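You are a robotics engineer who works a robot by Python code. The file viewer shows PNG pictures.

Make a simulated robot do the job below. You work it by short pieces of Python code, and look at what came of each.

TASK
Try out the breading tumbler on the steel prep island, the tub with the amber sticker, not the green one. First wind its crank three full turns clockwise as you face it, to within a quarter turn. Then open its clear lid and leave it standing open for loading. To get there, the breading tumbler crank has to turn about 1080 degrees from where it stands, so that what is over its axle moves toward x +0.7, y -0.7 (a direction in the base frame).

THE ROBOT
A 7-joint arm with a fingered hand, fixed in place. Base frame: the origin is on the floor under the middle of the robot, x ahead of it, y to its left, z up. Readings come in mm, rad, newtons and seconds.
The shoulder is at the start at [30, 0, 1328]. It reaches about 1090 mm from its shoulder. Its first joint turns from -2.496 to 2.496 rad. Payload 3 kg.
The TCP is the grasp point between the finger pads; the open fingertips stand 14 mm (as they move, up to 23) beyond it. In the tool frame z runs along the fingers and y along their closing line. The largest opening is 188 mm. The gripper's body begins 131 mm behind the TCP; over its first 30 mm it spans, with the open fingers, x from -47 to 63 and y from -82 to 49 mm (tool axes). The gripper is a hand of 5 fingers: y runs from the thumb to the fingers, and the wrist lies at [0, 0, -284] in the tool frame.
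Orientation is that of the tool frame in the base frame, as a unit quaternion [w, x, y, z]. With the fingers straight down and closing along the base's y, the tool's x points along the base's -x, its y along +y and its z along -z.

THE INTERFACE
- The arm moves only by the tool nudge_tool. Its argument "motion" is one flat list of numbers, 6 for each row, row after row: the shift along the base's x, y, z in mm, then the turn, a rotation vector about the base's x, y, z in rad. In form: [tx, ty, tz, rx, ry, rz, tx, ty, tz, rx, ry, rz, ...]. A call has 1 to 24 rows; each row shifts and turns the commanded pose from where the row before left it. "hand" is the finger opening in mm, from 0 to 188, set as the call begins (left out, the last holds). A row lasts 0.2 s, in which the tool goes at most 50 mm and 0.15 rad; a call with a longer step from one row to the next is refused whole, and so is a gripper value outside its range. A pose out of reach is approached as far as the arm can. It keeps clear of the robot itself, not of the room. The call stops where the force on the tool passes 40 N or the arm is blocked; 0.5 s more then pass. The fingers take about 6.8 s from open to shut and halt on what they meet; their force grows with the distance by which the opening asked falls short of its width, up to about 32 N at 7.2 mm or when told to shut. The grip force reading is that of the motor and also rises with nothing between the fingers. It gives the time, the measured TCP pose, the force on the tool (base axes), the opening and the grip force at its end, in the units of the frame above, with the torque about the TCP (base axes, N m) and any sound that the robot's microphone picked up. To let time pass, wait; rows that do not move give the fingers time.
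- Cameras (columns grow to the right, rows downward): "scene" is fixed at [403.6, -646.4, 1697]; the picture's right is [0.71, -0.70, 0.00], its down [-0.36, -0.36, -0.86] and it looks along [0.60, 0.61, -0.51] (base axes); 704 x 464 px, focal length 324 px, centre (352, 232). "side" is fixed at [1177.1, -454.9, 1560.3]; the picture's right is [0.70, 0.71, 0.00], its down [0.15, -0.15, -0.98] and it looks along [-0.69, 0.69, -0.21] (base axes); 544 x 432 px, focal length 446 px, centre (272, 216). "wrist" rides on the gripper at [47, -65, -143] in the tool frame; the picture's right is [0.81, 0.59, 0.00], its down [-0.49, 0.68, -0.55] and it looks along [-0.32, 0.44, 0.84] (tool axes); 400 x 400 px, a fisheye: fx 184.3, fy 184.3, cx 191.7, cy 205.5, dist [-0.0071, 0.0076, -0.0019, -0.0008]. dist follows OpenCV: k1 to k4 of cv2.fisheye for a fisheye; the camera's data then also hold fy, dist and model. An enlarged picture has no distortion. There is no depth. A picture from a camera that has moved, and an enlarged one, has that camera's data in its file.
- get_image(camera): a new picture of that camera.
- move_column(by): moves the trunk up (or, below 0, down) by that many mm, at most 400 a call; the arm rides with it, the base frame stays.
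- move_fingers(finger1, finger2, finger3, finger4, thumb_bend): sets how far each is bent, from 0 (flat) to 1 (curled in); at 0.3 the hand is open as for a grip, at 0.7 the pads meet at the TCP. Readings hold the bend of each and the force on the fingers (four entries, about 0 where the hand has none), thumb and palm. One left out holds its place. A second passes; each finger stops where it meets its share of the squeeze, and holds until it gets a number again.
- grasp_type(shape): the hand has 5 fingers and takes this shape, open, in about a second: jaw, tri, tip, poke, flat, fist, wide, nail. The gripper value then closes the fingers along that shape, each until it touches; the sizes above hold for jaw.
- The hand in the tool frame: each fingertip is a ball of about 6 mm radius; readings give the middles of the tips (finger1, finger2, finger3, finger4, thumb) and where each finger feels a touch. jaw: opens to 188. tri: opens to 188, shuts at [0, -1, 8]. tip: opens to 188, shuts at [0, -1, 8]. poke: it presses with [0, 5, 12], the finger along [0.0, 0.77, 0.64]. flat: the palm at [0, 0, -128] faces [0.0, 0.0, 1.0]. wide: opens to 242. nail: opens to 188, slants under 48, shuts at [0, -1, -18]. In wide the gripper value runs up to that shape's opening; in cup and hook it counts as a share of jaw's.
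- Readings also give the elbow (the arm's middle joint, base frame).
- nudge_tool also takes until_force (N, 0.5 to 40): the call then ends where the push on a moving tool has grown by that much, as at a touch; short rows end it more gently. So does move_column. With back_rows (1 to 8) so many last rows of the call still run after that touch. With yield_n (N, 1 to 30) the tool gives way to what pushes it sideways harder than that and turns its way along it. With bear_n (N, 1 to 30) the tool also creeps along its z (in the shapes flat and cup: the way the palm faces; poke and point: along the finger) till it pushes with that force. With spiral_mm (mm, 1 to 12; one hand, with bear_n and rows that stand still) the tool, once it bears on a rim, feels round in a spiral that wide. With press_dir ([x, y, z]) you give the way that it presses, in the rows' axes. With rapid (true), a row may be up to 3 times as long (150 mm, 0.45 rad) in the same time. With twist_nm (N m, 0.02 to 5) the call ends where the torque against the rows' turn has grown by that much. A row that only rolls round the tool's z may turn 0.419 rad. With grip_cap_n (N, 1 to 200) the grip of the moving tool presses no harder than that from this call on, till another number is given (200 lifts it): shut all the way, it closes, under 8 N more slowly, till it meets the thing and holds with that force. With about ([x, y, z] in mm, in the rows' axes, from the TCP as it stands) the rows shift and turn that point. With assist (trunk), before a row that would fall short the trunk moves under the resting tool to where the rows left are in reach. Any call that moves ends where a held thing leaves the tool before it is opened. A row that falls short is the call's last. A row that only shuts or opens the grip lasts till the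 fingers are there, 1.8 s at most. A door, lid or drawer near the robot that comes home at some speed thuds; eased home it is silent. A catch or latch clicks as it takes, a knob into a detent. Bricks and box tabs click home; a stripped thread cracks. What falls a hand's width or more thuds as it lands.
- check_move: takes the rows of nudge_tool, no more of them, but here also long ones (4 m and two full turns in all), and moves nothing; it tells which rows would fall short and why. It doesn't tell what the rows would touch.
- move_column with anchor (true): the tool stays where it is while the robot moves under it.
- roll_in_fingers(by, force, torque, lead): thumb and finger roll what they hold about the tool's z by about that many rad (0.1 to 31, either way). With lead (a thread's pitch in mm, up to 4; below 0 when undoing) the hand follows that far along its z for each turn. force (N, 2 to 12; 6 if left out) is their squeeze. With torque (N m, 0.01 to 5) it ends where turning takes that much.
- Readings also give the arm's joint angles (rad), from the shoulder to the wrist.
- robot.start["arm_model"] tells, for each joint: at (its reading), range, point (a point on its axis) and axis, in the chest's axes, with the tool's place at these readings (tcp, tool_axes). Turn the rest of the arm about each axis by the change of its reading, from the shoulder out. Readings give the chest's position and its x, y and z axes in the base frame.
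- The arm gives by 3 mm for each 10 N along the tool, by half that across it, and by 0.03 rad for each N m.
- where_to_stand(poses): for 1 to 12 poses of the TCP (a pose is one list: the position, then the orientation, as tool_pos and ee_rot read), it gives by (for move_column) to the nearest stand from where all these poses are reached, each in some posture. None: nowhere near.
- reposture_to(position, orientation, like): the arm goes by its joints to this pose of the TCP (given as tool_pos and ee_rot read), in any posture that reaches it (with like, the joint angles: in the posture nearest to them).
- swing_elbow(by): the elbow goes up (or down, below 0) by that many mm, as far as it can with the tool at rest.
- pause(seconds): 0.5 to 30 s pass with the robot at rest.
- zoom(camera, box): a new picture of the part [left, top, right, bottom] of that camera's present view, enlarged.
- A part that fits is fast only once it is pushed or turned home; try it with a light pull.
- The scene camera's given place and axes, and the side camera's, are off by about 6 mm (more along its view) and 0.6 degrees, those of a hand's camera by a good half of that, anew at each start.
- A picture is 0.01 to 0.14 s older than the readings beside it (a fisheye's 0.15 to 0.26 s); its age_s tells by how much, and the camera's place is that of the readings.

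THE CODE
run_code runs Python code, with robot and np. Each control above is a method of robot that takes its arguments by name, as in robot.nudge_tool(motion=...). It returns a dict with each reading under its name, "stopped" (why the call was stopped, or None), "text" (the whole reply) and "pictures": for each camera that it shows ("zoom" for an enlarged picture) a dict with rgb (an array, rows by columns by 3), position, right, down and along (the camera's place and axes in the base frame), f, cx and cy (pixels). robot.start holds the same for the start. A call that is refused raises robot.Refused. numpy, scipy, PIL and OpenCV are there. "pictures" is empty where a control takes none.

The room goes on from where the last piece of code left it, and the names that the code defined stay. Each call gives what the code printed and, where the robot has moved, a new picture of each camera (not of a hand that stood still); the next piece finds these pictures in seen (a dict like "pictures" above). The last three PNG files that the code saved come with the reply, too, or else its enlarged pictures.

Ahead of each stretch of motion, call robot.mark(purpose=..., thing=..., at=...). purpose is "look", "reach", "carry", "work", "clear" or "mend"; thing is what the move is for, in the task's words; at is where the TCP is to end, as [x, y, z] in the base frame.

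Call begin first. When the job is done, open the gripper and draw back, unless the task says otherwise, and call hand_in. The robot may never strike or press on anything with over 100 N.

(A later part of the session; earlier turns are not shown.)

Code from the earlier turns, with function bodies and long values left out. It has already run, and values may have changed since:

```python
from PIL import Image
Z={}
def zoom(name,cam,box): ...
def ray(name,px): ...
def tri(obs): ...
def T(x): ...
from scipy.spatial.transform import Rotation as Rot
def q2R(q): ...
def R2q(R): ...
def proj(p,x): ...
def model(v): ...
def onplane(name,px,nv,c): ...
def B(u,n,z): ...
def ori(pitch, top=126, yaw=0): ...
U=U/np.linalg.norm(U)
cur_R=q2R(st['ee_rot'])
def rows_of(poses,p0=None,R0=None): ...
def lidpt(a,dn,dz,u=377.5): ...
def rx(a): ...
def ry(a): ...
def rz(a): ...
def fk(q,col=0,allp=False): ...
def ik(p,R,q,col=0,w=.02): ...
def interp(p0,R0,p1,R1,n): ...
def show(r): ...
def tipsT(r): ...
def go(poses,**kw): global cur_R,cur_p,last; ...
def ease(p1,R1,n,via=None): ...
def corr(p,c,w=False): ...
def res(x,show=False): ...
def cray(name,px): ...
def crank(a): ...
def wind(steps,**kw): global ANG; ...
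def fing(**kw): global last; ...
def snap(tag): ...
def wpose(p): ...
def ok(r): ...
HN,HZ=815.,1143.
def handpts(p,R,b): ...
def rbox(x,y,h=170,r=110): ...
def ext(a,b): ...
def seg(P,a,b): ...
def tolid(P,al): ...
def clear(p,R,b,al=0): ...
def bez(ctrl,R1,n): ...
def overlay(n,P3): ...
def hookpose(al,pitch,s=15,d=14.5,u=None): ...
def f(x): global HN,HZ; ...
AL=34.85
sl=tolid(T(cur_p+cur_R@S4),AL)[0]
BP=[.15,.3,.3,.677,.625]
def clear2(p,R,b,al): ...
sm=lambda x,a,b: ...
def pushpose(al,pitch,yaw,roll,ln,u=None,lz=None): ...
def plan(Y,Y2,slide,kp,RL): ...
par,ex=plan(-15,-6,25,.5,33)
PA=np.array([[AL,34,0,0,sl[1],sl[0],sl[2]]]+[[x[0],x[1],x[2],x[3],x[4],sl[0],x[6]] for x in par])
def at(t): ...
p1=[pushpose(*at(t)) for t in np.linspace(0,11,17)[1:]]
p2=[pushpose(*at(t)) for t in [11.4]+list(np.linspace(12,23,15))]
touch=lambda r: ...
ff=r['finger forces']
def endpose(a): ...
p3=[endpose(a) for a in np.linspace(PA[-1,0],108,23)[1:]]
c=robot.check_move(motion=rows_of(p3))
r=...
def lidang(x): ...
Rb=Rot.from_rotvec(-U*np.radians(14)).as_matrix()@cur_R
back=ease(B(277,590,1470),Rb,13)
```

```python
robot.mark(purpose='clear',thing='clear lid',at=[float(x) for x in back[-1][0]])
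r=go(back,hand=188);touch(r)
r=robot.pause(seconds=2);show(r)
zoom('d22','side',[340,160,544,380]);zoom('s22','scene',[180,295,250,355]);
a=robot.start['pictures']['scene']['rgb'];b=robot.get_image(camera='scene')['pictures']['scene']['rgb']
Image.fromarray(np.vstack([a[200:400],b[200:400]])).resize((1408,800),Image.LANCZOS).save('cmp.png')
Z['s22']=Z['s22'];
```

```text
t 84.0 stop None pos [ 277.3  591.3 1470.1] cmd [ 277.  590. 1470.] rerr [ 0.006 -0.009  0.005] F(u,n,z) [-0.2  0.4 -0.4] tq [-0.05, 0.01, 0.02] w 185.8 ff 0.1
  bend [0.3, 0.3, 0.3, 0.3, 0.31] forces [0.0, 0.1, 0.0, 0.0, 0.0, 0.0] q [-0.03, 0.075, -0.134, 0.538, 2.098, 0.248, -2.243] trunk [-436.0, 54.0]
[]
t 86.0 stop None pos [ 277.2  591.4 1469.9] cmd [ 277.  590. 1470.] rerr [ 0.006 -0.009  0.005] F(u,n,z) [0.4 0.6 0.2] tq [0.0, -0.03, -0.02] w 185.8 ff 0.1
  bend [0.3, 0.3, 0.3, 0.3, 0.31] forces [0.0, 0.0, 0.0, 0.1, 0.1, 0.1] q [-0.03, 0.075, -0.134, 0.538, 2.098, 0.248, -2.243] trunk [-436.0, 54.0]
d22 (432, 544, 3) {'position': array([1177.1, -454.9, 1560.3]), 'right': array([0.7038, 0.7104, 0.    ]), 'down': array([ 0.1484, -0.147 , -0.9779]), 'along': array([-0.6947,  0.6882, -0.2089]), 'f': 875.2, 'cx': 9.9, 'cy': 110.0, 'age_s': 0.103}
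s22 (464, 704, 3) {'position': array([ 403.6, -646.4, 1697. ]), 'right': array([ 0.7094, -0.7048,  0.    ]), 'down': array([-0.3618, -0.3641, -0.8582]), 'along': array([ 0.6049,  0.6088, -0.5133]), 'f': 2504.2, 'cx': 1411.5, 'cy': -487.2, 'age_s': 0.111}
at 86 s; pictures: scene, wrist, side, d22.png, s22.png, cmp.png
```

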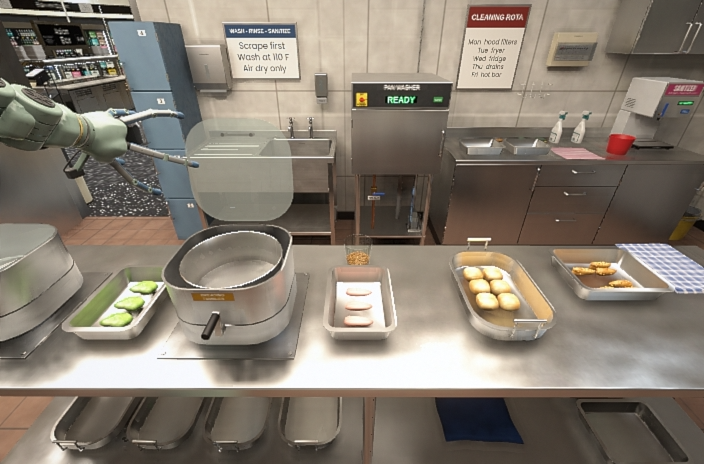

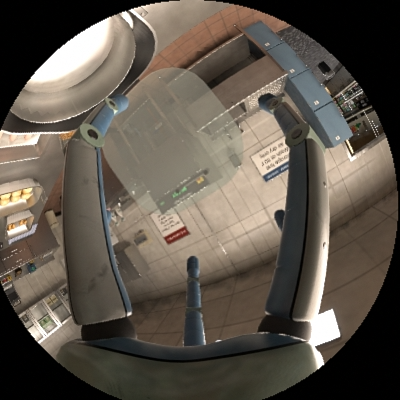

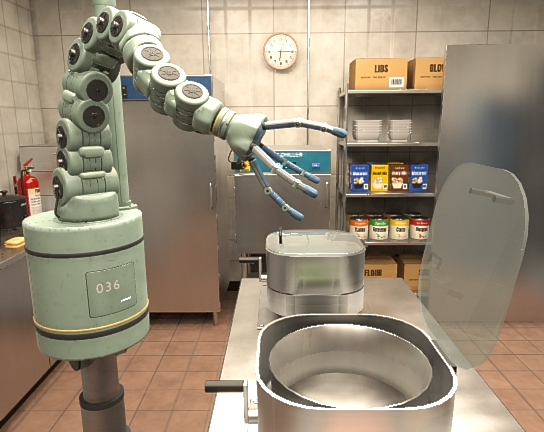

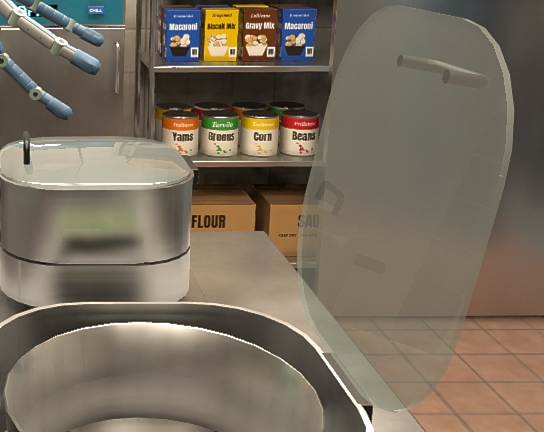

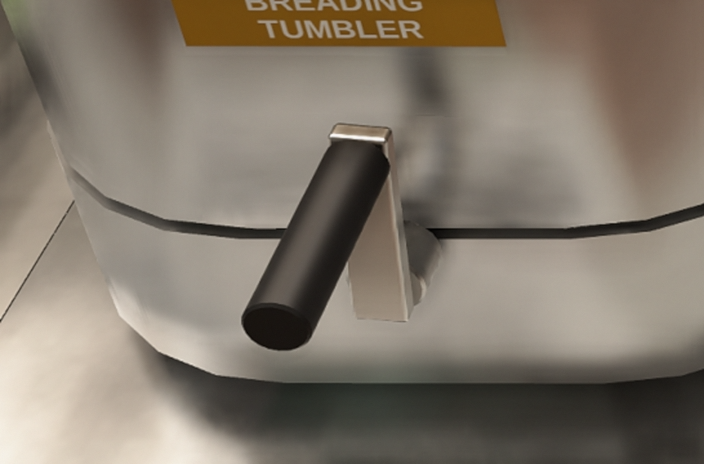

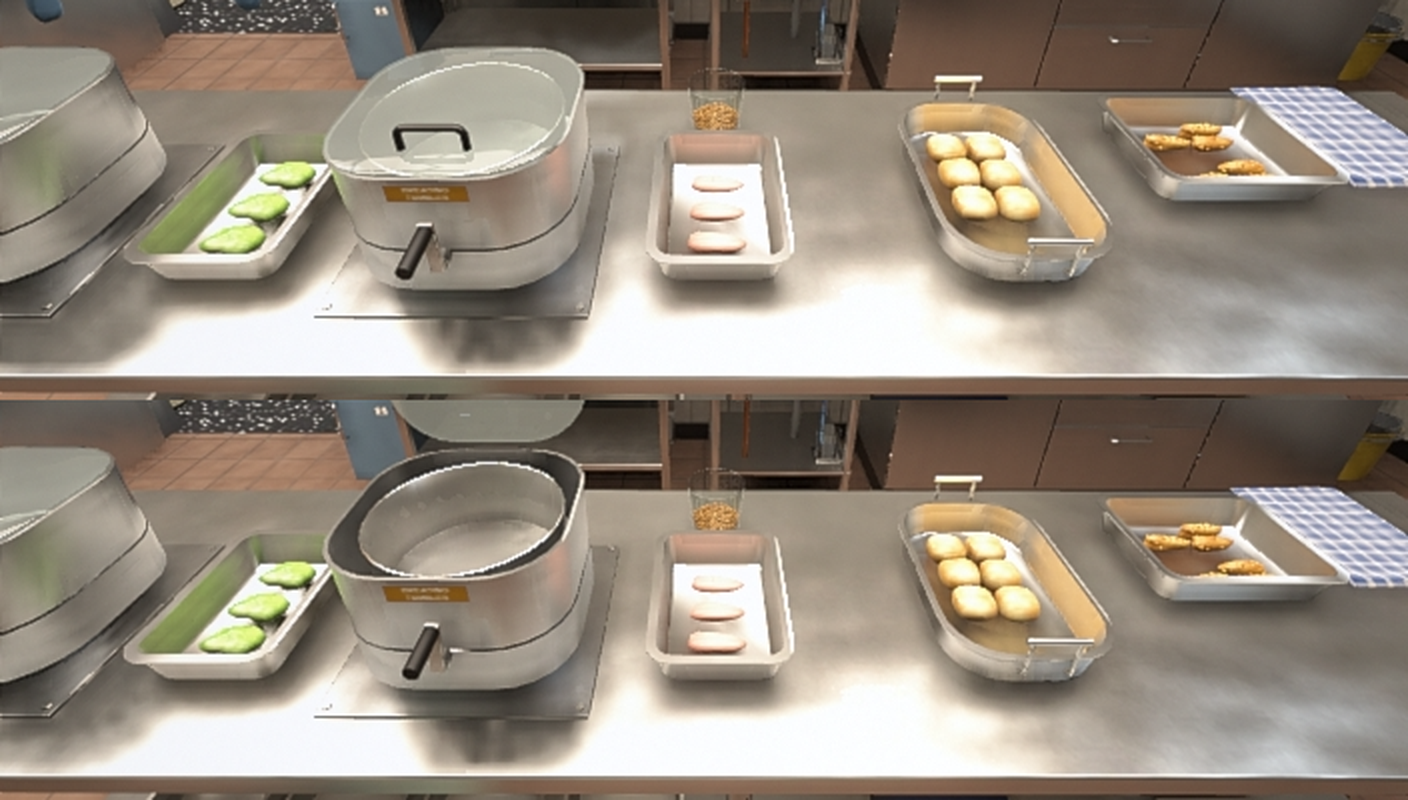

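Request:
hand_in()

```text
Handed in.
```

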